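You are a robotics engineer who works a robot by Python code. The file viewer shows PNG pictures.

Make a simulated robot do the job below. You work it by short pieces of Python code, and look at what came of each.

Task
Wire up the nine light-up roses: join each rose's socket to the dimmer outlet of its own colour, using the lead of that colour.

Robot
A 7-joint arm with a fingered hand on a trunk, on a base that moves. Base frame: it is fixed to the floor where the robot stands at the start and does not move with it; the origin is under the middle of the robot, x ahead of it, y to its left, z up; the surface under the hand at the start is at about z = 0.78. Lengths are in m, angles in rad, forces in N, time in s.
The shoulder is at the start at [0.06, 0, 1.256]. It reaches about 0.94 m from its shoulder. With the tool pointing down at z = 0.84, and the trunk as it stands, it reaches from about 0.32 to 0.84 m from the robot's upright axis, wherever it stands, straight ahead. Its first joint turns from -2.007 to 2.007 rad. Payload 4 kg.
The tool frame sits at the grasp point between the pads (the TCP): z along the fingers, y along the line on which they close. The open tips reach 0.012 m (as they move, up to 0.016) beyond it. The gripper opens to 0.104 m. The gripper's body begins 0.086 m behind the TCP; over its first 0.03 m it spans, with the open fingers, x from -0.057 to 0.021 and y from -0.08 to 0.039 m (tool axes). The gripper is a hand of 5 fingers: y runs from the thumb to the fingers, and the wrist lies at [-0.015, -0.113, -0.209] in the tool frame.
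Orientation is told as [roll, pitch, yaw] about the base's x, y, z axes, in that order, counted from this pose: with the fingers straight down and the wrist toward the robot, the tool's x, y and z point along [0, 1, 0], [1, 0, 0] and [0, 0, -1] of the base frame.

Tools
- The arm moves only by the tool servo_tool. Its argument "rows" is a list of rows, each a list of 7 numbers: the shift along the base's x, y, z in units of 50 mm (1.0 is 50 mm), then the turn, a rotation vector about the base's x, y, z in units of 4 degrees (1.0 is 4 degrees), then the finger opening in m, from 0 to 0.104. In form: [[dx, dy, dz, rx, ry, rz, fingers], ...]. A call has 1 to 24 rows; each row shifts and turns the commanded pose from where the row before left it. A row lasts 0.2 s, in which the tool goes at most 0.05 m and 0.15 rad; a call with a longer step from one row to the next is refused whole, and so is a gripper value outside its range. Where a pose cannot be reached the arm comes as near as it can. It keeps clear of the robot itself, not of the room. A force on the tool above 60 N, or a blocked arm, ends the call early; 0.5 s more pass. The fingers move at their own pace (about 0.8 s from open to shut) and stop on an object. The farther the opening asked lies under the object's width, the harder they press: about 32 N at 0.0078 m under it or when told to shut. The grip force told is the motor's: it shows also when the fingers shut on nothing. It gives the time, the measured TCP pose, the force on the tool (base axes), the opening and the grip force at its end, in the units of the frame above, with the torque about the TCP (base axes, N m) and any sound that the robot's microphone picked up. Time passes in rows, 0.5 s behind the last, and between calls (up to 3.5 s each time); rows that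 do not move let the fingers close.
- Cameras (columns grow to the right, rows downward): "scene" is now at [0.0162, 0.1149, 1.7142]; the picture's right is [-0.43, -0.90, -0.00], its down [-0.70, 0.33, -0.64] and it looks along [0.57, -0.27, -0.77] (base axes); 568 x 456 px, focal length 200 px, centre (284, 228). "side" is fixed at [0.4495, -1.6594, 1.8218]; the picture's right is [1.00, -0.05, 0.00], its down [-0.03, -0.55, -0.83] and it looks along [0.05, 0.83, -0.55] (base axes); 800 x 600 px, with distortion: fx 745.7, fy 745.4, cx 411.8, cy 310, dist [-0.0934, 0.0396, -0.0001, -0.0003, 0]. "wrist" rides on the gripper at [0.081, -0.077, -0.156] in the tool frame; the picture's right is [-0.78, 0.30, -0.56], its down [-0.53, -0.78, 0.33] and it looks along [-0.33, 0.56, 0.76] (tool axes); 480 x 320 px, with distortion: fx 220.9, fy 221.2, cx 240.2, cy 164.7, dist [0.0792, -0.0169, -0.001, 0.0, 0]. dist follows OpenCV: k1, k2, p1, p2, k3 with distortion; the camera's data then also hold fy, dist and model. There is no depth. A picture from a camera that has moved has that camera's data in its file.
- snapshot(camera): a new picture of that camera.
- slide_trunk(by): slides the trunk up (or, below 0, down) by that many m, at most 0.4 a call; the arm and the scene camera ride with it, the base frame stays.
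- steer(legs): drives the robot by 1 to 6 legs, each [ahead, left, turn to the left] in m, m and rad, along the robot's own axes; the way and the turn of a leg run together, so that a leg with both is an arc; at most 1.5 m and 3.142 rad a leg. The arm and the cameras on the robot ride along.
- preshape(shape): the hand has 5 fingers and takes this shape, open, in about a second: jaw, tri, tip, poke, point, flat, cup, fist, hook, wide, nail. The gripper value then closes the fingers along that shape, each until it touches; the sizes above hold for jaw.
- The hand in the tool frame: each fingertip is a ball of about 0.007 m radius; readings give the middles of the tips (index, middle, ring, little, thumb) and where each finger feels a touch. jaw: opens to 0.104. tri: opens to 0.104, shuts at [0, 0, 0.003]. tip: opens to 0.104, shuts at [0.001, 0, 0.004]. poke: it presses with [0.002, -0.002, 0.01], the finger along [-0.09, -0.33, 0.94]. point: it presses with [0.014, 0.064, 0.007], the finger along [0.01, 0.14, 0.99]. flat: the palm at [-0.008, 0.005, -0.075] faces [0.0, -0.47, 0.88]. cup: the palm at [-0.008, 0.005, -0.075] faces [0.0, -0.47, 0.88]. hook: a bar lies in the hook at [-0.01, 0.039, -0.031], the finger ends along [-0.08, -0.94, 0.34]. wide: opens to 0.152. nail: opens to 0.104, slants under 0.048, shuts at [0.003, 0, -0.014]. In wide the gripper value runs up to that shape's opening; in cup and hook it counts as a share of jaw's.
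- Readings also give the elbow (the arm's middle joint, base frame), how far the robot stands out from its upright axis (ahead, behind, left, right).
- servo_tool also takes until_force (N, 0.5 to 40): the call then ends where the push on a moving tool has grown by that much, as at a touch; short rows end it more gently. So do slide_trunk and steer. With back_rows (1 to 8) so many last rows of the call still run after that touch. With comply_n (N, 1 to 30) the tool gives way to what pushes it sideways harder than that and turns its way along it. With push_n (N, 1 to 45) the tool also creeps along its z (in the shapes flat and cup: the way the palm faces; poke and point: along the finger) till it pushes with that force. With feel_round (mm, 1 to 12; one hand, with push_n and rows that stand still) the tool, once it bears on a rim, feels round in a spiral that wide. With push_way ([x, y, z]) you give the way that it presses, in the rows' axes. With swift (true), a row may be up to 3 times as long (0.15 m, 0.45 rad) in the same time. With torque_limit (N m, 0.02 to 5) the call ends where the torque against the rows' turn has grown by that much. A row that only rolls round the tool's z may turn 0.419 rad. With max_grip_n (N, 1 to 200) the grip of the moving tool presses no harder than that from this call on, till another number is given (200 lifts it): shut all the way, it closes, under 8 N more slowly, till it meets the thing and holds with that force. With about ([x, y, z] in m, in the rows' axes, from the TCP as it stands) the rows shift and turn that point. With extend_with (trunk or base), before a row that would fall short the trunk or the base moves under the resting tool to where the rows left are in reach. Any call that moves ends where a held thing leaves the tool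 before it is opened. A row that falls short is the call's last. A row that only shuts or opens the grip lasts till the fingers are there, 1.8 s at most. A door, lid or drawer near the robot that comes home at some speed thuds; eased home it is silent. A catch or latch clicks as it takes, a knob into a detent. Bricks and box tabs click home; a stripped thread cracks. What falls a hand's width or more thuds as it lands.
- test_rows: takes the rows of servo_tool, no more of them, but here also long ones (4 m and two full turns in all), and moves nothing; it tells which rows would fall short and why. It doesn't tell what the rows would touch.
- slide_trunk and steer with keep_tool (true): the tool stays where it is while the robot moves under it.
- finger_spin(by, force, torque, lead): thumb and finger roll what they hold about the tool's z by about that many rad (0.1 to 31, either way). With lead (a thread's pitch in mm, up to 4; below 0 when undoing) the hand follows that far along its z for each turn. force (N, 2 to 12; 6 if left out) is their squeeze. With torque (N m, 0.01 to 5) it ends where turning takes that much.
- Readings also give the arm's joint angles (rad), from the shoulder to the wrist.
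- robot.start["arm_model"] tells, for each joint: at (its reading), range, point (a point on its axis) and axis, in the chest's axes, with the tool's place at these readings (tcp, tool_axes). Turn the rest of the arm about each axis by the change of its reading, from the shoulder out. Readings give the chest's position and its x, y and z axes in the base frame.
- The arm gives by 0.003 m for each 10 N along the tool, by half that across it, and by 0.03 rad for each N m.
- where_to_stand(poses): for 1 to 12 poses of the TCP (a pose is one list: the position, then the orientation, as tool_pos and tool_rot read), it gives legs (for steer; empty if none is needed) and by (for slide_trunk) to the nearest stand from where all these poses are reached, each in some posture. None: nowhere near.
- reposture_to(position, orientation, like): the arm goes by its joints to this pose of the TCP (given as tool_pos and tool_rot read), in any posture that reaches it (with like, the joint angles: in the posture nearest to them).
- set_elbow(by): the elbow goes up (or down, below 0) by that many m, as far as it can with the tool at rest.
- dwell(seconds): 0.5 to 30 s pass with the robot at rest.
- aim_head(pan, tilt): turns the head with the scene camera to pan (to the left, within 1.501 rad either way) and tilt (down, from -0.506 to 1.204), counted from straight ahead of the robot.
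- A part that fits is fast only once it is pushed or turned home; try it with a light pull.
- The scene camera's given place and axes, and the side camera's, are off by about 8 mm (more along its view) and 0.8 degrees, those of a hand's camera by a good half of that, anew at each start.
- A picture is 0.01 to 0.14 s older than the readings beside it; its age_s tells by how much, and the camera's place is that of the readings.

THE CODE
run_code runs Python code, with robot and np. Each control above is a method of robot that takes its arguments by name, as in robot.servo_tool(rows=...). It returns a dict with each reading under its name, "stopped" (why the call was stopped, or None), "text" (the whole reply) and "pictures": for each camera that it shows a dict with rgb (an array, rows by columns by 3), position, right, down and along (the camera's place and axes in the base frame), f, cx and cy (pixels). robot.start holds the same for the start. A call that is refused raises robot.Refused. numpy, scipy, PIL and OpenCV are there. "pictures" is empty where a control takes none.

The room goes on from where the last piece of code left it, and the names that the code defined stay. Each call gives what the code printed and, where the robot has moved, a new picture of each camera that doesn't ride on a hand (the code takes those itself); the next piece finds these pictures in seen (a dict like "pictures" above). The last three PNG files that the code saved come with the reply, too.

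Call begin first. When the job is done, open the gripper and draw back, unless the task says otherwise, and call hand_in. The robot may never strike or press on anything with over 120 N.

Request:
begin()

```text
The code runs in /workdir/runs/start0.
time: 0.0
tool_pos: [0.3211, -0.4677, 1.0436]
tool_rot: [0.001, 0.0, -0.001]
wrist_force: [0.2, -0.5, 1.0]
torque: [0.02, -0.03, 0.0]
opening: 0.1039
finger_force: 0.0
shape: jaw
fingertips: [[0.0067, 0.0587, 0.0027], [-0.011, 0.0592, 0.0038], [-0.0277, 0.0598, 0.0], [-0.0431, 0.0575, -0.0191], [0.0, -0.0593, 0.0015]]
joint angles: [1.25, 0.81, -0.038, 1.534, 0.937, 0.836, -1.941]
elbow: [0.1403, -0.24, 1.4997]
trunk travel left (down, up): [-0.836, 0.154]
robot x, y, heading: [0.001, 0.0002, -0.003]
stands out: [0.396, 0.276, 0.276, 0.54]
chest position: [0.0003, -0.0003, 1.2566]
chest axes: [[1.0, 0.0, -0.0006], [0.0, 1.0, 0.0011], [0.0006, -0.0011, 1.0]]
head pan, tilt: [-0.447, 0.88]
at 0 s; pictures: scene, side
```

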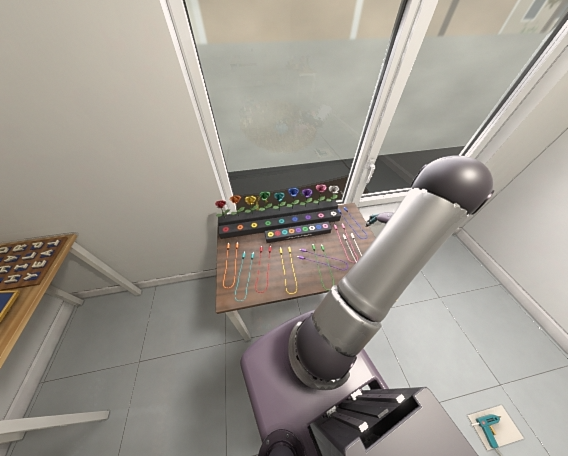

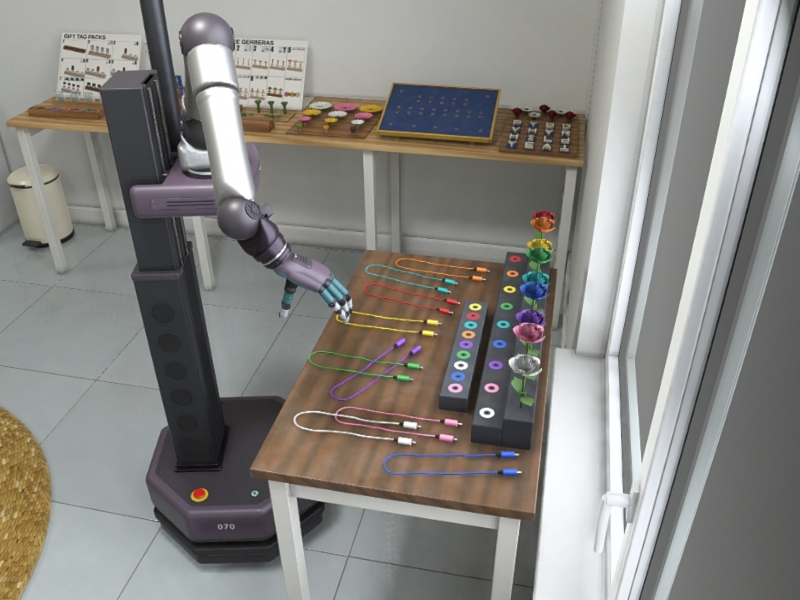

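```python
from PIL import Image
import cv2, json
print(robot.start.keys())
for k,v in robot.start.items():
    if k not in ('pictures',): print(k, v)
for c,p in robot.start['pictures'].items():
    print(c, {k:v for k,v in p.items() if k!='rgb'})
s=robot.start['pictures']['side']['rgb']
Image.fromarray(s[200:540,230:580]).resize((1400,1360),Image.LANCZOS).save('side_zoom.png')
s=robot.start['pictures']['scene']['rgb']
Image.fromarray(s[170:320,200:400]).resize((1400,1050),Image.LANCZOS).save('scene_zoom.png')
w=robot.snapshot(camera='wrist')
print(w['text'])
Image.fromarray(w['pictures']['wrist']['rgb']).resize((1440,960),Image.LANCZOS).save('wrist.png')
```

```text
dict_keys(['stopped', 'text', 'time', 'tool_pos', 'tool_rot', 'wrist_force', 'torque', 'opening', 'finger_force', 'shape', 'fingertips', 'joint angles', 'elbow', 'trunk travel left (down, up)', 'robot x, y, heading', 'stands out', 'chest position', 'chest axes', 'head pan, tilt', 'pictures', 'arm_model'])
stopped None
text time: 0.0
tool_pos: [0.3211, -0.4677, 1.0436]
tool_rot: [0.001, 0.0, -0.001]
wrist_force: [0.2, -0.5, 1.0]
torque: [0.02, -0.03, 0.0]
opening: 0.1039
finger_force: 0.0
shape: jaw
fingertips: [[0.0067, 0.0587, 0.0027], [-0.011, 0.0592, 0.0038], [-0.0277, 0.0598, 0.0], [-0.0431, 0.0575, -0.0191], [0.0, -0.0593, 0.0015]]
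joint angles: [1.25, 0.81, -0.038, 1.534, 0.937, 0.836, -1.941]
elbow: [0.1403, -0.24, 1.4997]
trunk travel left (down, up): [-0.836, 0.154]
robot x, y, heading: [0.001, 0.0002, -0.003]
stands out: [0.396, 0.276, 0.276, 0.54]
chest position: [0.0003, -0.0003, 1.2566]
chest axes: [[1.0, 0.0, -0.0006], [0.0, 1.0, 0.0011], [0.0006, -0.0011, 1.0]]
head pan, tilt: [-0.447, 0.88]
time 0.0
tool_pos [0.3211, -0.4677, 1.0436]
tool_rot [0.001, 0.0, -0.001]
wrist_force [0.2, -0.5, 1.0]
torque [0.02, -0.03, 0.0]
opening 0.1039
finger_force 0.0
shape jaw
fingertips [[0.0067, 0.0587, 0.0027], [-0.011, 0.0592, 0.0038], [-0.0277, 0.0598, 0.0], [-0.0431, 0.0575, -0.0191], [0.0, -0.0593, 0.0015]]
joint angles [1.25, 0.81, -0.038, 1.534, 0.937, 0.836, -1.941]
elbow [0.1403, -0.24, 1.4997]
trunk travel left (down, up) [-0.836, 0.154]
robot x, y, heading [0.001, 0.0002, -0.003]
stands out [0.396, 0.276, 0.276, 0.54]
chest position [0.0003, -0.0003, 1.2566]
chest axes [[1.0, 0.0, -0.0006], [0.0, 1.0, 0.0011], [0.0006, -0.0011, 1.0]]
head pan, tilt [-0.447, 0.88]
arm_model {'at': [1.24966, 0.80966, -0.03875, 1.53345, 0.93794, 0.83584, -1.94116], 'range': [[-1.95477, 1.95477], [-0.31416, 2.70526], [-2.56563, 2.56563], [0.03491, 2.6529], [-2.86234, 2.86234], [-2.00713, 2.00713], [-3.00197, 3.00197]], 'point': [[0.0593, 0.0013, -0.0999], [0.0592, 0.0014, 0.0001], [0.0832, -0.0706, 0.0727], [0.139, -0.2387, 0.2419], [0.1603, -0.3163, 0.1639], [0.2054, -0.481, -0.0018], [0.2475, -0.4811, -0.0577]], 'axis': [[0.0006, -0.0011, -1.0], [0.9489, 0.3156, 0.0002], [0.2281, -0.6862, 0.6907], [0.9566, 0.2899, -0.0278], [0.1896, -0.6923, -0.6963], [0.7441, -0.3614, 0.5619], [0.6024, -0.0008, -0.7982]], 'slides': [False, False, False, False, False, False, False], 'tcp': [0.319, -0.4663, -0.211], 'tool_axes':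 [[0.0, 1.0, -0.0011], [1.0, 0.0, 0.0007], [0.0007, -0.0011, -1.0]]}
scene {'position': array([0.0162, 0.1149, 1.7142]), 'right': array([-4.317e-01, -9.020e-01, -8.000e-04]), 'down': array([-0.6959,  0.3336, -0.636 ]), 'along': array([ 0.5739, -0.2741, -0.7717]), 'f': 200.0, 'cx': 284.0, 'cy': 228.0, 'age_s': 0.051}
wrist {'position': array([ 0.2438, -0.3876,  1.2002]), 'right': array([ 0.2966, -0.7771,  0.5552]), 'down': array([-0.7773, -0.5341, -0.3323]), 'along': array([ 0.5548, -0.3331, -0.7625]), 'f': 220.9, 'cx': 240.2, 'cy': 164.7, 'fy': 221.2, 'dist': array([ 0.0792, -0.0169, -0.001 ,  0.    ,  0.    ]), 'model': 'radial', 'age_s': 0.028}
side {'position': array([ 0.4495, -1.6594,  1.8218]), 'right': array([ 0.9985, -0.0543,  0.    ]), 'down': array([-0.03  , -0.5513, -0.8338]), 'along': array([ 0.0453,  0.8325, -0.5521]), 'f': 745.7, 'cx': 411.8, 'cy': 310.0, 'fy': 745.4, 'dist': array([-0.0934,  0.0396, -0.0001, -0.0003,  0.    ]), 'model': 'radial', 'age_s': 0.044}
taken
at 0 s; pictures: side_zoom.png, scene_zoom.png, wrist.png
```

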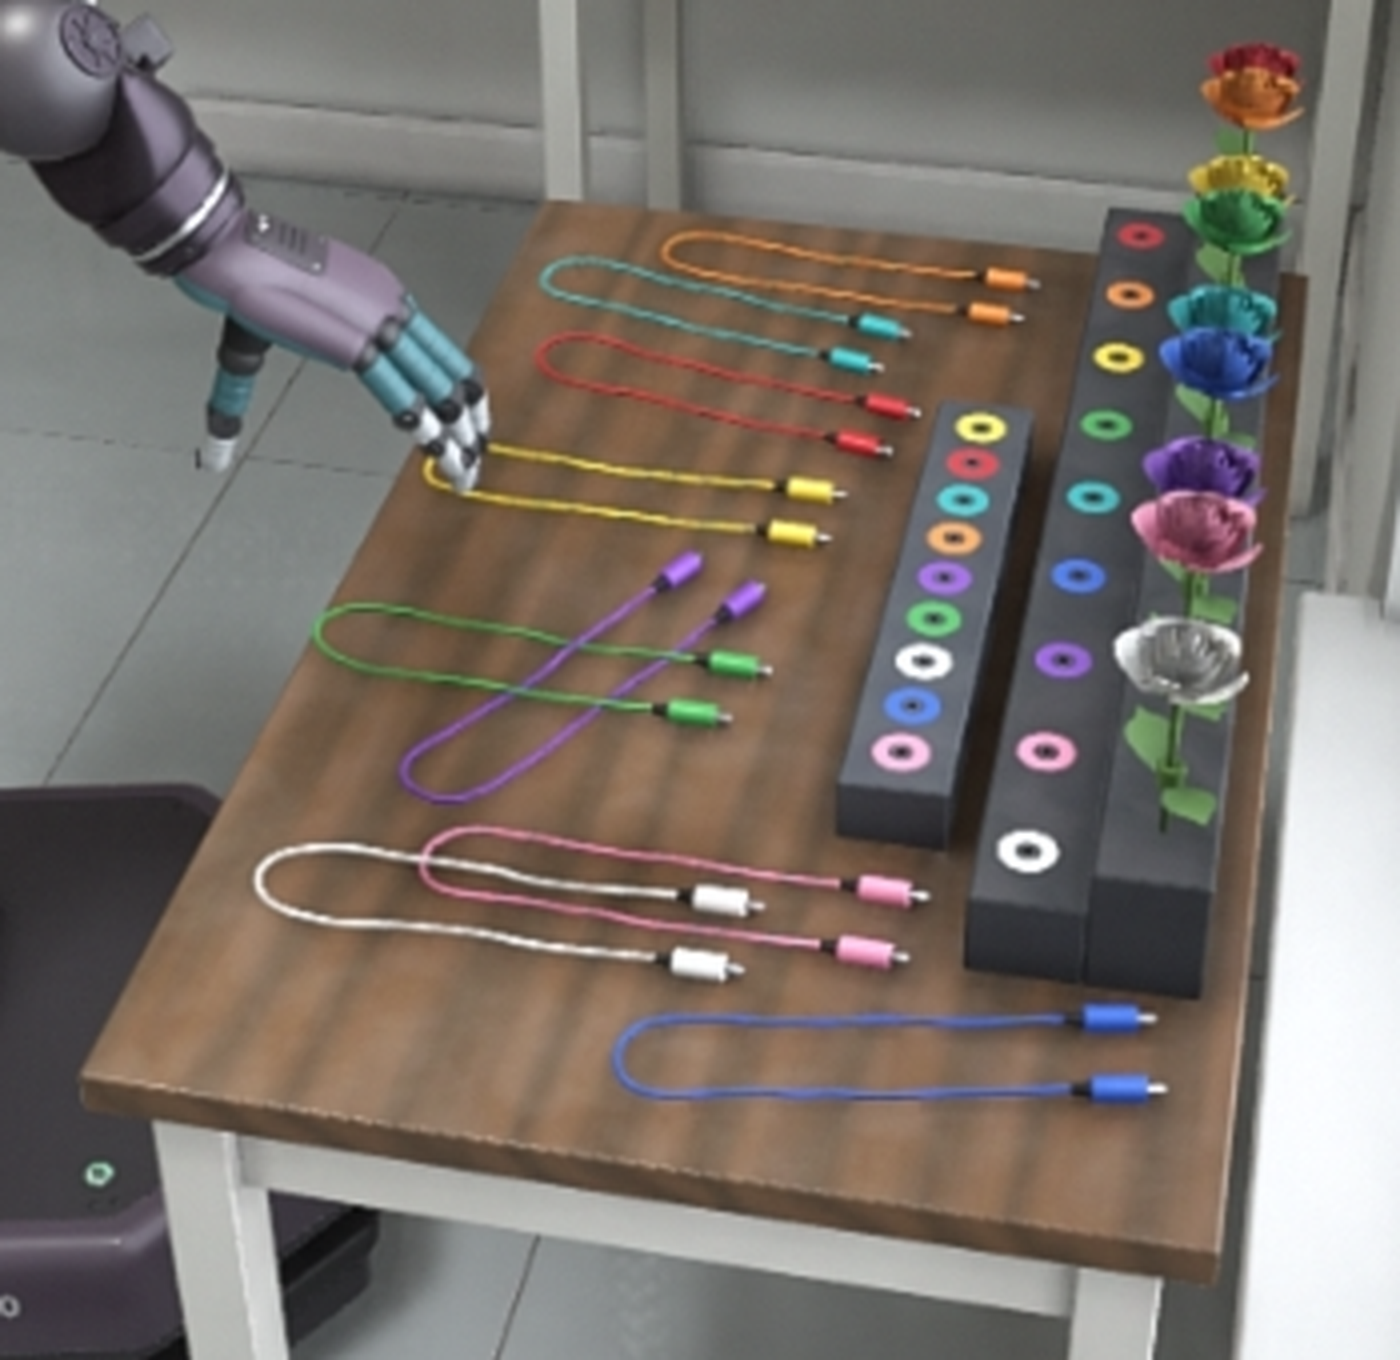

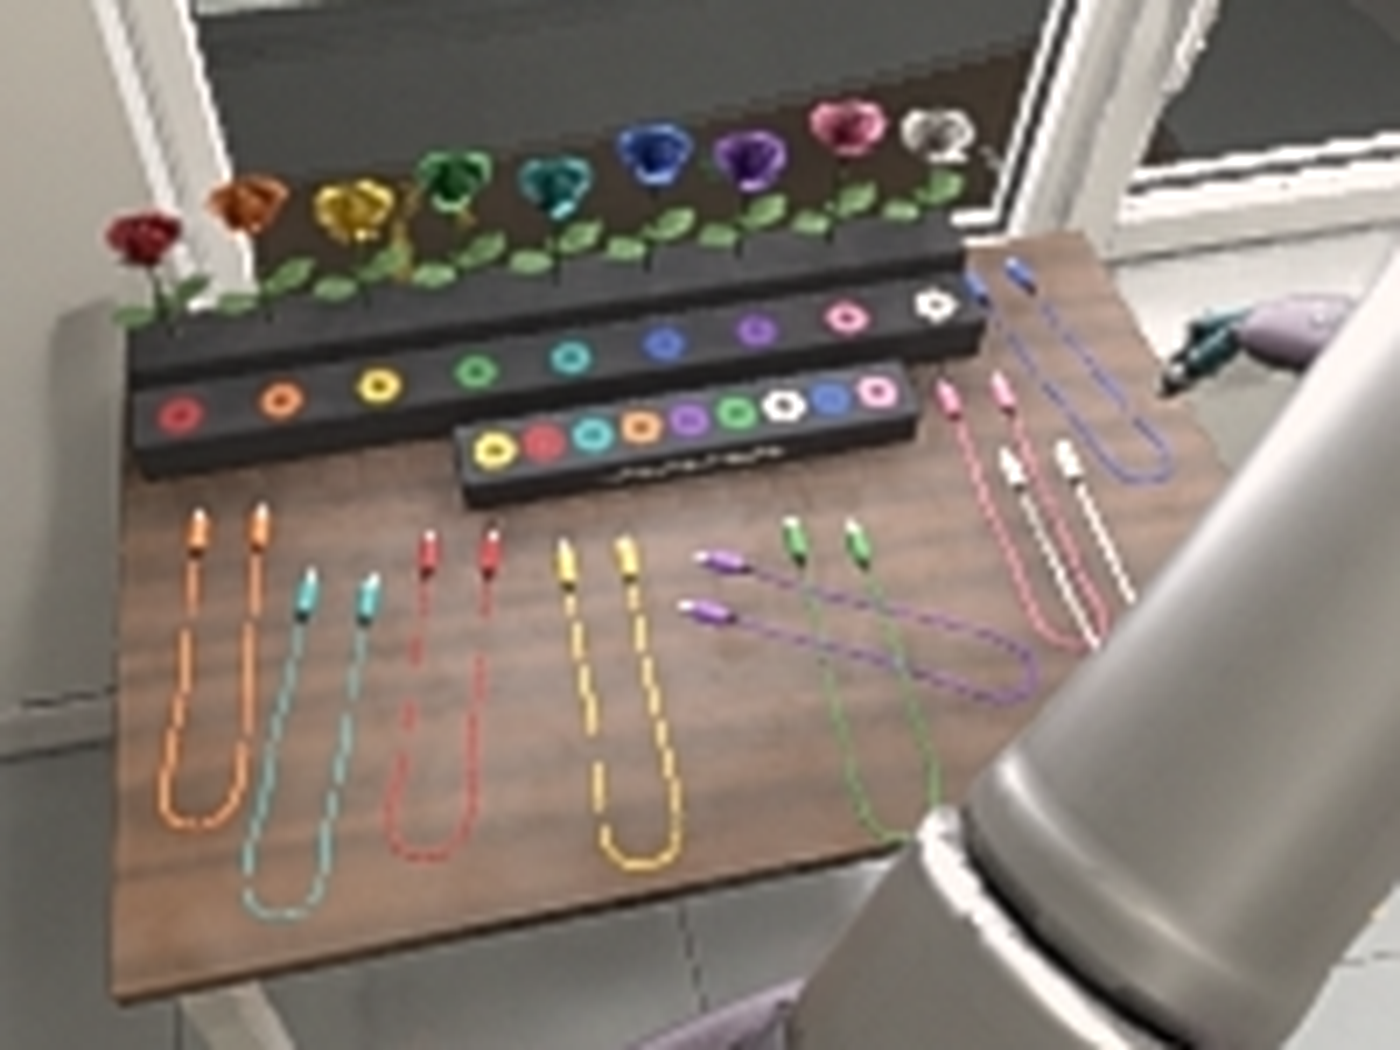

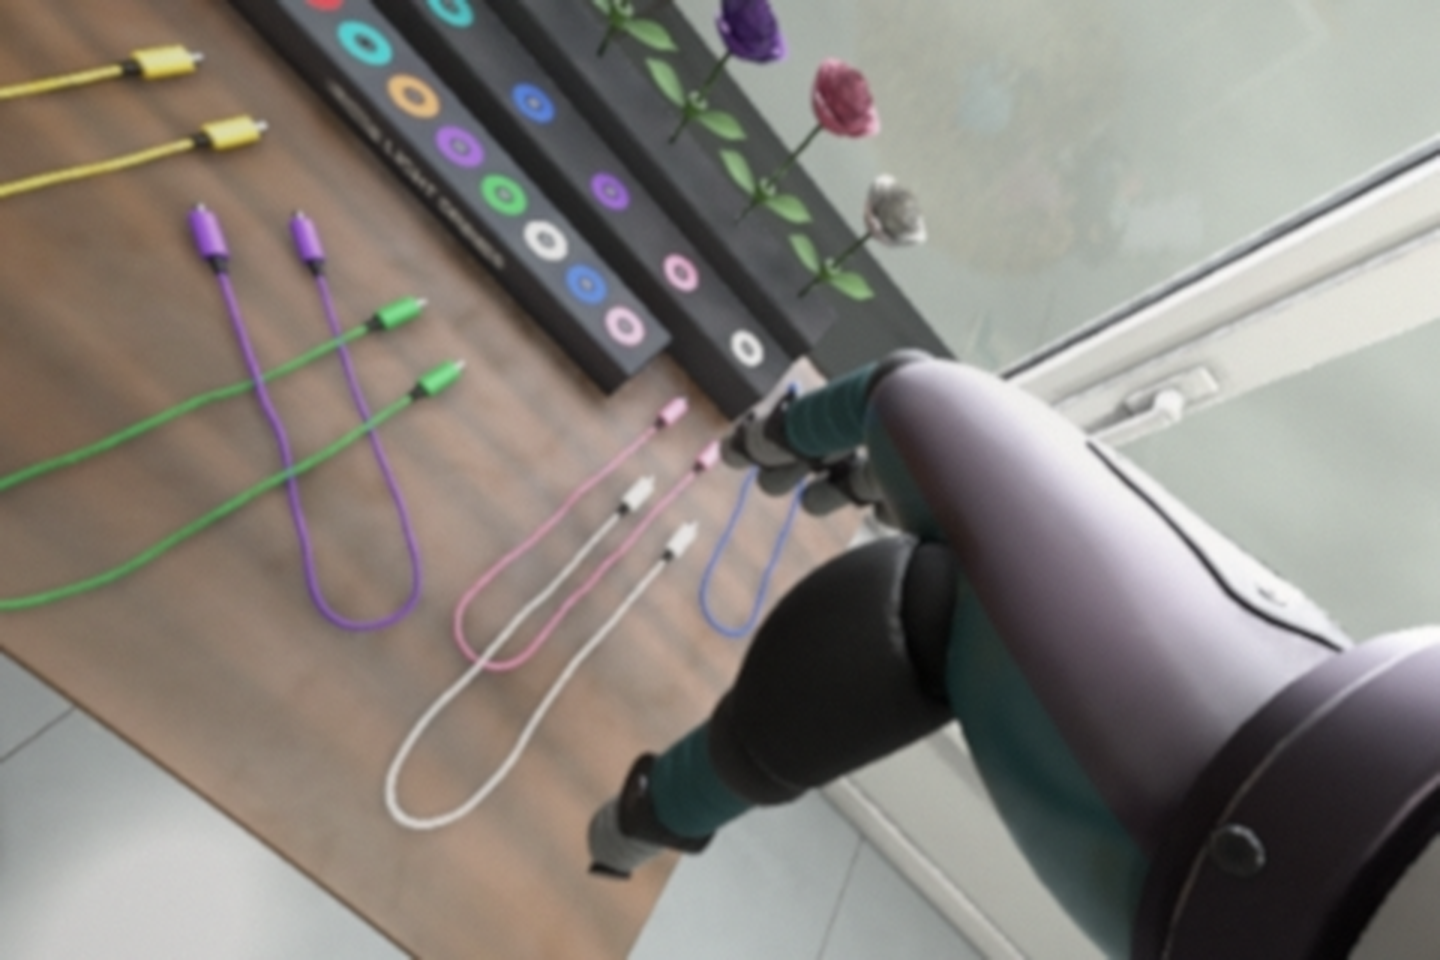

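```python
import time
from scipy.spatial.transform import Rotation as Rot
np.set_printoptions(precision=4, suppress=True, linewidth=160)
def camK(p):
    return np.array([[p['f'],0,p['cx']],[0,p.get('fy',p['f']),p['cy']],[0,0,1.]]), np.array(p.get('dist',np.zeros(5)),float)
def camR(p):
    M=np.array([p['right'],p['down'],p['along']],float).T
    U,_,Vt=np.linalg.svd(M); return U@Vt
def ray(p,uv):
    K,D=camK(p)
    n=cv2.undistortPoints(np.array([[uv]],float),K,D)[0,0]
    d=camR(p)@np.array([n[0],n[1],1.]); return np.array(p['position'],float), d/np.linalg.norm(d)
def proj(p,X):
    K,D=camK(p); X=np.atleast_2d(X)
    Xc=(X-p['position'])@camR(p)
    return cv2.projectPoints(Xc.astype(float),np.zeros(3),np.zeros(3),K,D)[0][:,0]
def onz(p,uv,z):
    o,d=ray(p,uv); return o+d*(z-o[2])/d[2]
def tri(rs):
    A=np.zeros((3,3));b=np.zeros(3)
    for o,d in rs:
        P=np.eye(3)-np.outer(d,d);A+=P;b+=P@o
    X=np.linalg.solve(A,b)
    return X,[np.linalg.norm(np.cross(X-o,d)) for o,d in rs]
S0=robot.start['pictures']['side']; C0=robot.start['pictures']['scene']; W0=w['pictures']['wrist']
sz=lambda u,v:(230+(u+.5)/4-.5,200+(v+.5)/4-.5)
cz=lambda u,v:(200+(u+.5)/7-.5,170+(v+.5)/7-.5)
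dim_s=dict(yellow=(981,428),red=(972,463),teal=(963,500),orange=(954,538),purple=(944,578),green=(934,619),white=(924,661),blue=(912,706),pink=(901,752))
dim_c=dict(yellow=(494,450),red=(543,442),teal=(592,434),orange=(641,427),purple=(689,419),green=(737,412),white=(784,405),blue=(831,398),pink=(877,391))
ros_s=dict(red=(1141,235),orange=(1130,294),yellow=(1119,357),green=(1106,425),teal=(1093,497),blue=(1079,576),purple=(1063,660),pink=(1046,751),white=(1028,851))
ros_c=dict(red=(180,414),orange=(281,400),yellow=(379,385),green=(476,371),teal=(571,357),blue=(664,344),purple=(756,330),pink=(846,317),white=(935,304))
for n,(a,b) in dict(dim=(dim_s,dim_c),ros=(ros_s,ros_c)).items():
    for k in a:
        print(n,k,*tri([ray(S0,sz(*a[k])),ray(C0,cz(*b[k]))]))
pl=dict(orange=[((1005,279),(198,534)),((988,314),(260,528))],teal=[((880,326),(307,598)),((852,361),(369,602))],red=[((888,406),(429,554)),((859,443),(491,552))],
 yellow=[((811,490),(566,566)),((793,534),(627,557))],purple=[((682,570),(710,611)),((743,600),(726,561))],green=[((735,665),(795,542)),((694,713),(857,545))],
 pink=[((885,891),(948,398)),((866,952),(1003,391))],white=[((720,901),(1011,468)),((700,965),(1069,459))],blue=[((1112,1019),(976,288)),((1120,1088),(1019,273))])
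for k in pl:
    for a,b in pl[k]: print(k,*tri([ray(S0,sz(*a)),ray(C0,cz(*b))]))
print('roses')
for a,b in [((1255,65),(146,236)),((1252,95),(249,200)),((1218,362),(654,150)),((1196,530),(849,124)),((1182,660),(938,132))]:
    print(*tri([ray(S0,sz(*a)),ray(C0,cz(*b))]))
for u in [(82,1078),(1218,1252),(545,200),(1308,275)]: print(onz(S0,sz(*u),0.78))
for sh in ['tip','tri','nail']:
    r=robot.preshape(shape=sh); print(sh,r['fingertips'],r['opening'])
```

```text
dim yellow [ 0.69   -0.1176  0.8031] [np.float64(0.0009669021112795343), np.float64(0.0009669021112792578)]
dim red [ 0.6795 -0.1573  0.8039] [np.float64(0.0008830099940561094), np.float64(0.0008830099940564152)]
dim teal [ 0.6692 -0.1973  0.8044] [np.float64(0.0008312355153160141), np.float64(0.0008312355153158618)]
dim orange [ 0.6586 -0.2372  0.8048] [np.float64(0.0013512809542030844), np.float64(0.0013512809542029459)]
dim purple [ 0.6483 -0.2771  0.8053] [np.float64(0.0011272439607308427), np.float64(0.0011272439607309729)]
dim green [ 0.6377 -0.3168  0.8057] [np.float64(0.001504382624669121), np.float64(0.0015043826246691264)]
dim white [ 0.6273 -0.356   0.8062] [np.float64(0.0019016543827210148), np.float64(0.0019016543827208995)]
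dim blue [ 0.6165 -0.3957  0.8065] [np.float64(0.0018177661755242596), np.float64(0.0018177661755243838)]
dim pink [ 0.6063 -0.4348  0.8067] [np.float64(0.002018792798128578), np.float64(0.0020187927981284003)]
ros red [0.8296 0.1054 0.8119] [np.float64(0.0005998887614143598), np.float64(0.0005998887614145975)]
ros orange [0.8079 0.0251 0.8126] [np.float64(4.729343118729477e-05), np.float64(4.729343118708353e-05)]
ros yellow [ 0.7873 -0.0546  0.8135] [np.float64(4.494445544369702e-06), np.float64(4.494445544577098e-06)]
ros green [ 0.7659 -0.1344  0.8142] [np.float64(0.00011598292661721871), np.float64(0.00011598292661714504)]
ros teal [ 0.7449 -0.2138  0.8153] [np.float64(0.0004918578299113725), np.float64(0.0004918578299113016)]
ros blue [ 0.7242 -0.2928  0.8153] [np.float64(0.0008033177628364046), np.float64(0.0008033177628365779)]
ros purple [ 0.7031 -0.372   0.8166] [np.float64(0.0008389993843682833), np.float64(0.0008389993843680058)]
ros pink [ 0.6821 -0.4506  0.8174] [np.float64(0.0010965571364667268), np.float64(0.0010965571364665958)]
ros white [ 0.6614 -0.5297  0.8179] [np.float64(0.001337994092228554), np.float64(0.0013379940922284787)]
orange [0.7398 0.1251 0.7675] [np.float64(8.764434015522231e-05), np.float64(8.764434015554372e-05)]
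orange [0.7222 0.0776 0.7685] [np.float64(0.0004949127015045743), np.float64(0.0004949127015047104)]
teal [0.6448 0.0645 0.7678] [np.float64(0.0018164959750841397), np.float64(0.0018164959750840203)]
teal [0.6214 0.0216 0.7669] [np.float64(0.0023900693271197257), np.float64(0.0023900693271198953)]
red [ 0.6404 -0.0374  0.7692] [np.float64(0.001362965321302561), np.float64(0.0013629653213026818)]
red [ 0.618  -0.0828  0.7718] [np.float64(0.0005182606902958268), np.float64(0.0005182606902958228)]
yellow [ 0.5824 -0.132   0.7697] [np.float64(0.0017804325963445304), np.float64(0.0017804325963443784)]
yellow [ 0.5681 -0.1796  0.7706] [np.float64(0.0013946615045156686), np.float64(0.0013946615045157046)]
purple [ 0.497  -0.2152  0.771 ] [np.float64(0.0034300540238351206), np.float64(0.0034300540238350846)]
purple [ 0.5317 -0.2488  0.772 ] [np.float64(0.003390259281296925), np.float64(0.0033902592812968505)]
green [ 0.5239 -0.3087  0.7706] [np.float64(0.003022257814781041), np.float64(0.00302225781478111)]
green [ 0.4988 -0.352   0.7715] [np.float64(0.0026096043733517507), np.float64(0.002609604373351615)]
pink [ 0.5927 -0.5065  0.7737] [np.float64(0.0009034712458004415), np.float64(0.0009034712458005578)]
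pink [ 0.578  -0.5536  0.7754] [np.float64(0.0013647262703963782), np.float64(0.0013647262703961414)]
white [ 0.5063 -0.5097  0.7739] [np.float64(0.001359919778469443), np.float64(0.0013599197784693478)]
white [ 0.493  -0.5586  0.7753] [np.float64(0.002110076818563117), np.float64(0.0021100768185629798)]
blue [ 0.6944 -0.6077  0.7742] [np.float64(0.0021367898621409798), np.float64(0.0021367898621411636)]
blue [ 0.6914 -0.655   0.7753] [np.float64(0.0013134756417461687), np.float64(0.0013134756417460466)]
roses
[0.8915 0.0832 0.9517] [np.float64(0.0012999298707826595), np.float64(0.0012999298707827023)]
[0.8714 0.0012 0.9725] [np.float64(0.0022831151197925904), np.float64(0.002283115119792512)]
[ 0.7889 -0.312   0.9718] [np.float64(0.0019813375082656857), np.float64(0.0019813375082655656)]
[ 0.747  -0.4705  0.9738] [np.float64(0.0017204672625639765), np.float64(0.00172046726256414)]
[ 0.727  -0.5487  0.9533] [np.float64(0.0010091468877861452), np.float64(0.0010091468877860851)]
[ 0.194 -0.626  0.78 ]
[ 0.7196 -0.7625  0.78  ]
[0.4198 0.234  0.78  ]
[0.9477 0.0987 0.78  ]
tip [[-0.0004, 0.0578, 0.003], [-0.0089, -0.0027, -0.0429], [-0.0254, -0.0079, -0.0505], [-0.036, -0.0099, -0.0559], [0.0, -0.0593, 0.0015]] 0.1035
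tri [[0.0078, 0.0591, 0.0026], [-0.0083, 0.0526, 0.0031], [-0.0256, -0.0073, -0.0545], [-0.0358, -0.0091, -0.0612], [0.0, -0.0593, 0.0015]] 0.0994
nail [[-0.0002, 0.0585, 0.0034], [-0.0091, -0.0039, -0.0432], [-0.0256, -0.0073, -0.0545], [-0.0359, -0.0078, -0.0604], [-0.0006, -0.0601, 0.0021]] 0.1033
at 3 s; pictures: scene, side
```

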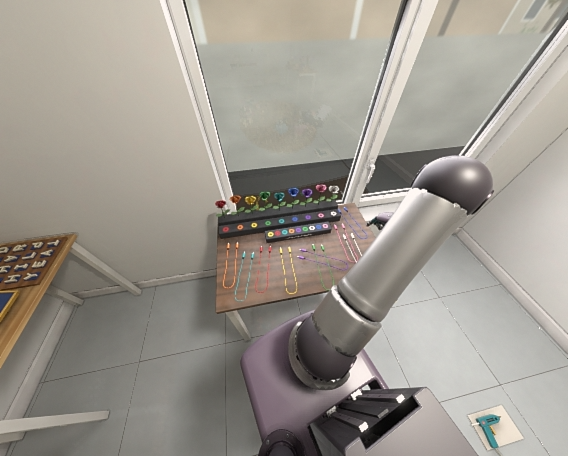

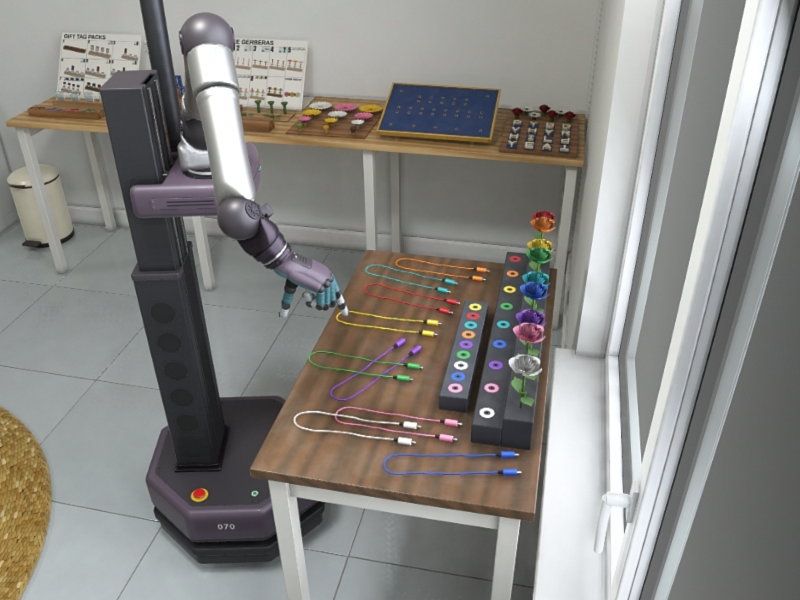

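```python
R0=np.array([[0,1,0],[1,0,0],[0,0,-1.]]).T
def rpy2R(r): return Rot.from_euler('xyz',r).as_matrix()@R0
def R2rpy(R): return Rot.from_matrix(R@R0.T).as_euler('xyz')
AM=robot.start['arm_model']
q0=np.array(AM['at']); QR=np.array(AM['range']); AP=np.array(AM['point']); AA=np.array(AM['axis']); AA/=np.linalg.norm(AA,axis=1)[:,None]
TA=np.array(AM['tool_axes']).T; U_,_,V_=np.linalg.svd(TA); TA=U_@V_
def fk(q,full=False):
    R=np.eye(3);t=np.zeros(3);pts=[];axs=[]
    for i in range(7):
        pts.append(R@AP[i]+t);axs.append(R@AA[i])
        Ri=Rot.from_rotvec(AA[i]*(q[i]-q0[i])).as_matrix()
        t=t+R@(AP[i]-Ri@AP[i]); R=R@Ri
    p=R@np.array(AM['tcp'])+t
    return (p,R@TA,np.array(pts),np.array(axs)) if full else (p,R@TA)
def ik(p,R,q,it=80):
    q=np.array(q,float); mid=QR.mean(1); half=(QR[:,1]-QR[:,0])/2
    for k in range(it):
        pp,RR,pts,axs=fk(q,True)
        e=np.r_[p-pp,0.3*Rot.from_matrix(R@RR.T).as_rotvec()]
        J=np.vstack([np.cross(axs,pp-pts).T,0.3*axs.T])
        Ji=J.T@np.linalg.inv(J@J.T+1e-4*np.eye(6))
        g=-((q-mid)/half)**5*0.3*(k<it-15)
        dq=Ji@e+(np.eye(7)-Ji@J)@g
        dq*=min(1,0.3/max(1e-9,np.abs(dq).max()))
        q=np.clip(q+dq,QR[:,0],QR[:,1])
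    return q,np.linalg.norm(e)
TH=np.radians(-14.9); U=np.array([np.cos(TH),np.sin(TH),0]); V=np.array([-np.sin(TH),np.cos(TH),0]); Z=np.array([0,0,1.])
def T2B(u,v,z): return U*u+V*v+Z*z
def B2T(p): return np.array([p@U,p@V,p[2]])
def hdir(a): return U*np.cos(np.radians(a))+V*np.sin(np.radians(a))
def Rpick(ang,al=45):
    p=hdir(ang); a=np.radians(al); z=np.cos(a)*p-np.sin(a)*Z; x=-np.sin(a)*p-np.cos(a)*Z
    return np.array([x,np.cross(z,x),z]).T
def Rins(hang,al=45):
    h=hdir(hang); a=np.radians(al); z=-np.cos(a)*Z+np.sin(a)*h; x=np.sin(a)*Z+np.cos(a)*h
    return np.array([x,np.cross(z,x),z]).T
DIM={k:tri([ray(S0,sz(*dim_s[k])),ray(C0,cz(*dim_c[k]))])[0] for k in dim_s}
ROS={k:tri([ray(S0,sz(*ros_s[k])),ray(C0,cz(*ros_c[k]))])[0] for k in ros_s}
PL0={k:[tri([ray(S0,sz(*a)),ray(C0,cz(*b))])[0] for a,b in pl[k]] for k in pl}
for k in ROS: print(k,B2T(ROS[k]),B2T(DIM[k]),[B2T(x) for x in PL0[k]])
print(AP,AA)
chest=np.array([0,0,1.2566])
for nm,P,R in [('pick orange',PL0['orange'][0],Rpick(10)),('pick yellow',PL0['yellow'][0],Rpick(0)),('pick purple',PL0['purple'][0],Rpick(75)),('pick white',PL0['white'][1],Rpick(5)),('pick blue',PL0['blue'][1],Rpick(15))]+[('ins %s %d'%(k,a),D[k]+Z*.03,Rins(a)) for D,k in [(ROS,'red'),(ROS,'white'),(DIM,'purple')] for a in (0,45,90,135)]:
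    q,e=ik(P-chest,R,q0); print(nm,q.round(2),round(e,4))
```

```text
red [0.7746 0.3151 0.8119] [0.6971 0.0227 0.8039] [array([0.6285, 0.1286, 0.7692]), array([0.6185, 0.0789, 0.7718])]
orange [0.7743 0.232  0.8126] [ 0.6974 -0.0598  0.8048] [array([0.6827, 0.3112, 0.7675]), array([0.6779, 0.2607, 0.7685])]
yellow [0.7748 0.1496 0.8135] [0.6971 0.0637 0.8031] [array([0.5968, 0.0222, 0.7697]), array([ 0.5951, -0.0275,  0.7706])]
green [0.7747 0.067  0.8142] [ 0.6977 -0.1422  0.8057] [array([ 0.5857, -0.1636,  0.7706]), array([ 0.5725, -0.2119,  0.7715])]
teal [ 0.7748 -0.0151  0.8153] [ 0.6974 -0.0186  0.8044] [array([0.6065, 0.2281, 0.7678]), array([0.5949, 0.1806, 0.7669])]
blue [ 0.7751 -0.0967  0.8153] [ 0.6975 -0.2238  0.8065] [array([ 0.8273, -0.4087,  0.7742]), array([ 0.8366, -0.4552,  0.7753])]
purple [ 0.7751 -0.1787  0.8166] [ 0.6977 -0.1011  0.8053] [array([ 0.5357, -0.0802,  0.771 ]), array([ 0.5778, -0.1037,  0.772 ])]
pink [ 0.7751 -0.26    0.8174] [ 0.6977 -0.2643  0.8067] [array([ 0.703 , -0.337 ,  0.7737]), array([ 0.7009, -0.3863,  0.7754])]
white [ 0.7754 -0.3418  0.8179] [ 0.6978 -0.1827  0.8062] [array([ 0.6204, -0.3624,  0.7739]), array([ 0.6201, -0.413 ,  0.7753])]
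[[ 0.0593  0.0013 -0.0999]
 [ 0.0592  0.0014  0.0001]
 [ 0.0832 -0.0706  0.0727]
 [ 0.139  -0.2387  0.2419]
 [ 0.1603 -0.3163  0.1639]
 [ 0.2054 -0.481  -0.0018]
 [ 0.2475 -0.4811 -0.0577]] [[ 0.0006 -0.0011 -1.    ]
 [ 0.9489  0.3156  0.0002]
 [ 0.2281 -0.6862  0.6907]
 [ 0.9566  0.2899 -0.0278]
 [ 0.1896 -0.6923 -0.6963]
 [ 0.7441 -0.3614  0.5619]
 [ 0.6024 -0.0008 -0.7982]]
pick orange [-0.51  1.94 -1.06  0.91  2.78  0.99 -3.  ] 0.0008
pick yellow [ 1.38  2.11  1.15  1.42 -1.18  0.29 -2.08] 0.0
pick purple [ 0.9   2.1   1.72  0.36 -1.26  1.87 -3.  ] 0.1349
pick white [ 1.03  2.33  0.37  0.03  0.72  2.01 -2.65] 0.4773
pick blue [ 0.71  2.55  0.3   0.03  0.82  2.01 -1.69] 0.948
ins red 0 [-0.51  1.74  2.5   0.03  2.86  1.03 -3.  ] 0.2619
ins red 45 [-0.36  1.67 -0.39  0.75  1.56 -0.28  0.21] 0.0
ins red 90 [ 0.13  1.77  0.37  0.49  1.12  0.34 -0.79] 0.0
ins red 135 [ 0.05  2.34  0.16  0.03  0.85  1.75 -0.09] 0.5697
ins white 0 [ 0.62  1.7  -0.18  0.6   1.51 -0.28 -0.04] 0.0
ins white 45 [ 0.9   2.03 -0.1   0.03  1.07  0.59 -0.22] 0.1004
ins white 90 [0.89 2.56 0.09 0.03 1.03 2.01 0.52] 0.8433
ins white 135 [ 1.06  2.24 -0.34  0.03  1.31  1.65  3.  ] 0.6374
ins purple 0 [ 1.07  2.02  1.25  1.41  2.86  1.29 -3.  ] 0.188
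ins purple 45 [ 0.47  1.46 -0.16  1.33  2.73  0.67 -1.76] 0.0
ins purple 90 [ 0.82  1.68  0.22  0.68  1.05  0.86 -1.1 ] 0.0
ins purple 135 [ 0.54  2.45  0.24  0.03  0.84  2.01 -0.35] 0.5529
at 3 s; pictures: none, as the robot has not moved
```

```python
last=r
def upd(r):
    global last
    if 'tool_pos' in r: last=r
    return r
def pose(r=None):
    r=r or last
    return np.array(r['tool_pos'],float),rpy2R(r['tool_rot'])
OPEN=0.104
def mkrows(p0,Ra,p1,Rb,op,step=0.03,rstep=0.1,n=None):
    d=np.array(p1)-p0; rv=Rot.from_matrix(Rb@Ra.T).as_rotvec()
    n=n or max(1,int(np.ceil(max(np.linalg.norm(d)/step,np.linalg.norm(rv)/rstep))))
    return [list(map(float,np.r_[d/n/0.05,rv/n/np.radians(4),op]))]*n
def servo(rows,**kw):
    r=None
    for i in range(0,len(rows),24):
        r=upd(robot.servo_tool(rows=rows[i:i+24],**kw))
        if r['stopped']: print('STOPPED:',r['stopped']); break
    return r
def err(p,R):
    p0,Ra=pose(); return np.linalg.norm(p-p0),np.linalg.norm(Rot.from_matrix(R@Ra.T).as_rotvec())
def goto(p=None,R=None,op=None,step=0.03,rstep=0.1,**kw):
    global OPEN
    p0,Ra=pose()
    if op is not None: OPEN=op
    p=p0 if p is None else np.array(p,float); R=Ra if R is None else R
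    r=servo(mkrows(p0,Ra,p,R,OPEN,step,rstep),**kw)
    e=err(p,R)
    if e[0]>0.003 or e[1]>0.03: print('pose error',np.round(e,4))
    return r
def test(p,R):
    p0,Ra=pose(); rows=mkrows(p0,Ra,p,R,OPEN,0.08,0.2)
    return robot.test_rows(rows=rows)['text']
def snap(c='wrist'):
    return robot.snapshot(camera=c)['pictures'][c]
def save(p,name,box=None,k=3):
    a=p['rgb'] if isinstance(p,dict) else p
    if box is not None: a=a[max(0,box[1]):box[3],max(0,box[0]):box[2]]
    Image.fromarray(np.ascontiguousarray(a)).resize((int(a.shape[1]*k),int(a.shape[0]*k)),Image.BICUBIC).save(name)
upd(robot.preshape(shape='tip'))
P=T2B(0.55,-0.12,1.0); R=Rins(60,30)
print(test(P,R))
r=goto(P,R,op=0.03); print(r['text'])
s=robot.snapshot(camera='wrist'); print(s.keys()); p=s['pictures']['wrist']; print({k:v for k,v in p.items() if k!='rgb'})
save(p,'w.png')
```

```text
every row is in reach
fingertips at the last pose, as now bent (base frame): [[0.541, -0.298, 0.999], [0.474, -0.277, 1.037], [0.459, -0.287, 1.036], [0.45, -0.295, 1.035], [0.457, -0.214, 0.999]]
time: 7.1
tool_pos: [0.4994, -0.2573, 1.0011]
tool_rot: [0.52, 0.002, -0.785]
wrist_force: [0.6, -0.2, 1.5]
torque: [0.01, 0.0, 0.02]
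opening: 0.0276
finger_force: 0.1
shape: tip
fingertips: [[0.0004, 0.0213, 0.0038], [-0.0094, -0.0044, -0.0469], [-0.0256, -0.0073, -0.0545], [-0.036, -0.0077, -0.0621], [0.0007, -0.0227, 0.0029]]
joint angles: [0.927, 0.81, 0.199, 1.969, 2.337, 0.428, -2.152]
elbow: [0.2137, -0.2009, 1.4968]
joints allow a turn about the tool's z of: [6.109, -3.491]
trunk travel left (down, up): [-0.836, 0.154]
robot x, y, heading: [0.001, 0.0002, -0.003]
stands out: [0.53, 0.276, 0.276, 0.342]
chest position: [0.0009, -0.0018, 1.2564]
chest axes: [[1.0, 0.0, -0.0011], [0.0, 1.0, 0.0005], [0.0011, -0.0005, 1.0]]
head pan, tilt: [-0.447, 0.88]
dict_keys(['stopped', 'text', 'taken', 'pictures'])
{'position': array([ 0.4399, -0.2092,  1.1772]), 'right': array([-0.4605, -0.8825,  0.0961]), 'down': array([-0.7614,  0.3369, -0.5538]), 'along': array([ 0.4564, -0.3283, -0.8271]), 'f': 220.9, 'cx': 240.2, 'cy': 164.7, 'fy': 221.2, 'dist': array([ 0.0792, -0.0169, -0.001 ,  0.    ,  0.    ]), 'model': 'radial', 'age_s': 0.031}
at 7 s; pictures: scene, side, w.png
```

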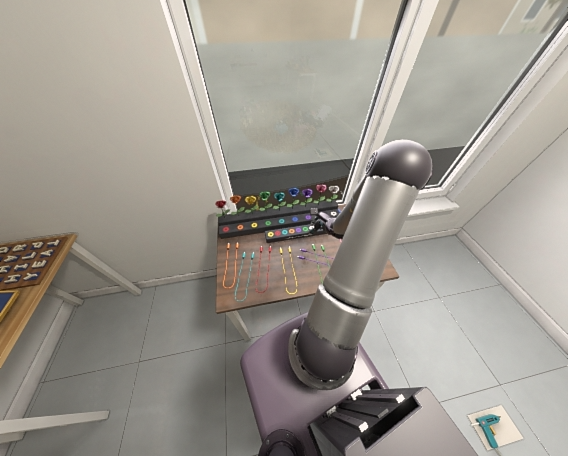

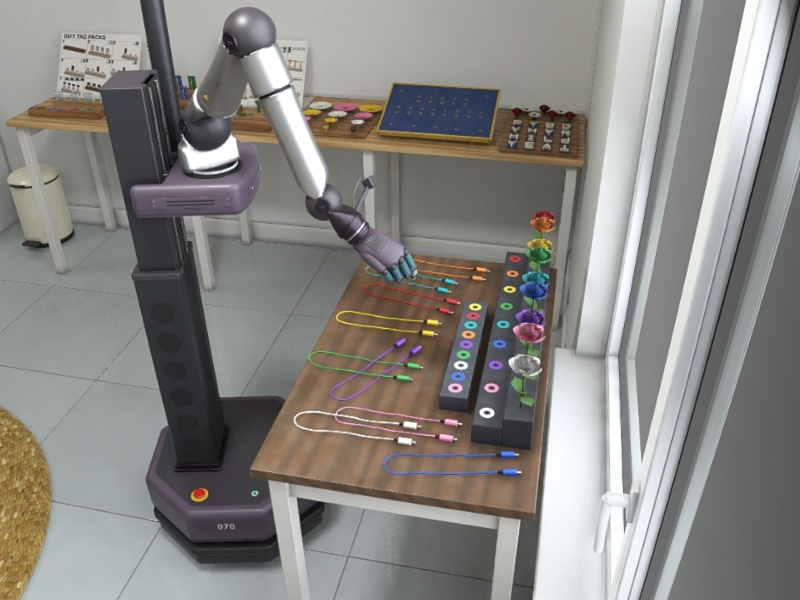

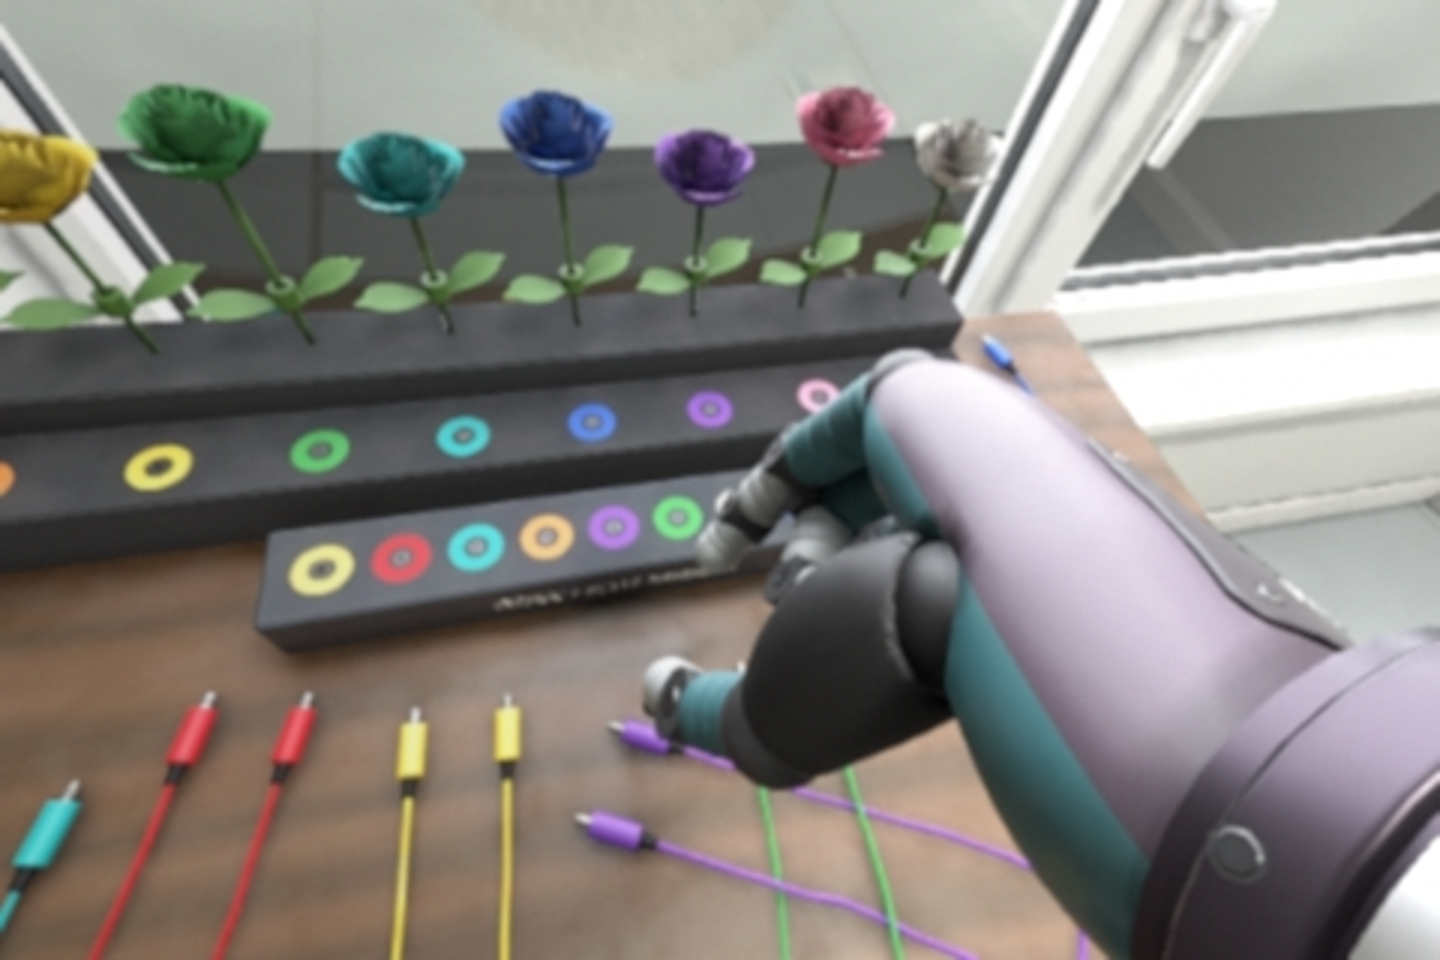

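```python
CAL=[(p,pose())]
poses=[(T2B(0.62,-0.22,0.92),Rins(60,30)),(T2B(0.62,-0.38,0.92),Rins(20,30)),(T2B(0.62,-0.30,0.92),Rpick(-90,80)),(T2B(0.65,-0.15,0.90),Rins(90,40)),(T2B(0.65,-0.05,0.90),Rins(50,45)),(T2B(0.66,0.05,0.92),Rins(100,20)),(T2B(0.66,0.15,0.92),Rins(80,40)),(T2B(0.62,0.1,0.92),Rpick(30,60)),(T2B(0.6,0.0,0.90),Rpick(0,50))]
poses.pop(2)
for P,R in poses:
    t=test(P,R)
    print(t.split('\n')[0][:200])
    if not t.startswith('every row'): continue
    r=goto(P,R,op=0.03)
    if r['stopped']: break
    print(r['joint angles'],r['chest position'])
    CAL.append((snap(),pose()))
def mosaic(ims,name,cols=3,k=1):
    ims=[i['rgb'] if isinstance(i,dict) else i for i in ims]
    h=max(i.shape[0] for i in ims);w_=max(i.shape[1] for i in ims);rows=-(-len(ims)//cols)
    M=np.zeros((h*rows,w_*cols,3),np.uint8)
    for j,i in enumerate(ims): M[j//cols*h:j//cols*h+i.shape[0],j%cols*w_:j%cols*w_+i.shape[1]]=i
    save(M,name,k=k)
mosaic([c[0] for c in CAL],'m.png')
```

```text
every row is in reach
[1.115, 1.19, 0.346, 1.484, 1.812, 0.284, -1.859] [0.0014, -0.0011, 1.2569]
every row is in reach
[0.824, 1.21, -0.166, 1.328, 2.698, 0.229, -1.824] [0.0016, -0.0012, 1.257]
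every row is in reach
[0.909, 1.395, 0.127, 1.054, 1.155, 0.848, -1.274] [0.0015, -0.0014, 1.2587]
every row is in reach
[0.792, 1.26, 0.307, 1.663, 2.779, 0.635, -2.344] [0.0014, -0.0009, 1.2584]
every row is in reach
[1.0, 1.45, 0.981, 1.431, 1.831, -0.288, -2.635] [0.002, -0.0003, 1.2559]
every row is in reach
[0.49, 1.213, 0.335, 1.557, 2.436, 0.422, -2.197] [0.0027, -0.001, 1.2556]
every row is in reach
[0.489, 1.208, 0.195, 1.281, 0.817, 0.929, -3.018] [0.0021, -0.0004, 1.2575]
every row is in reach
[1.176, 1.415, 0.819, 1.642, 0.483, 0.216, -3.03] [0.0014, -0.001, 1.2568]
at 29 s; pictures: scene, side, m.png
```

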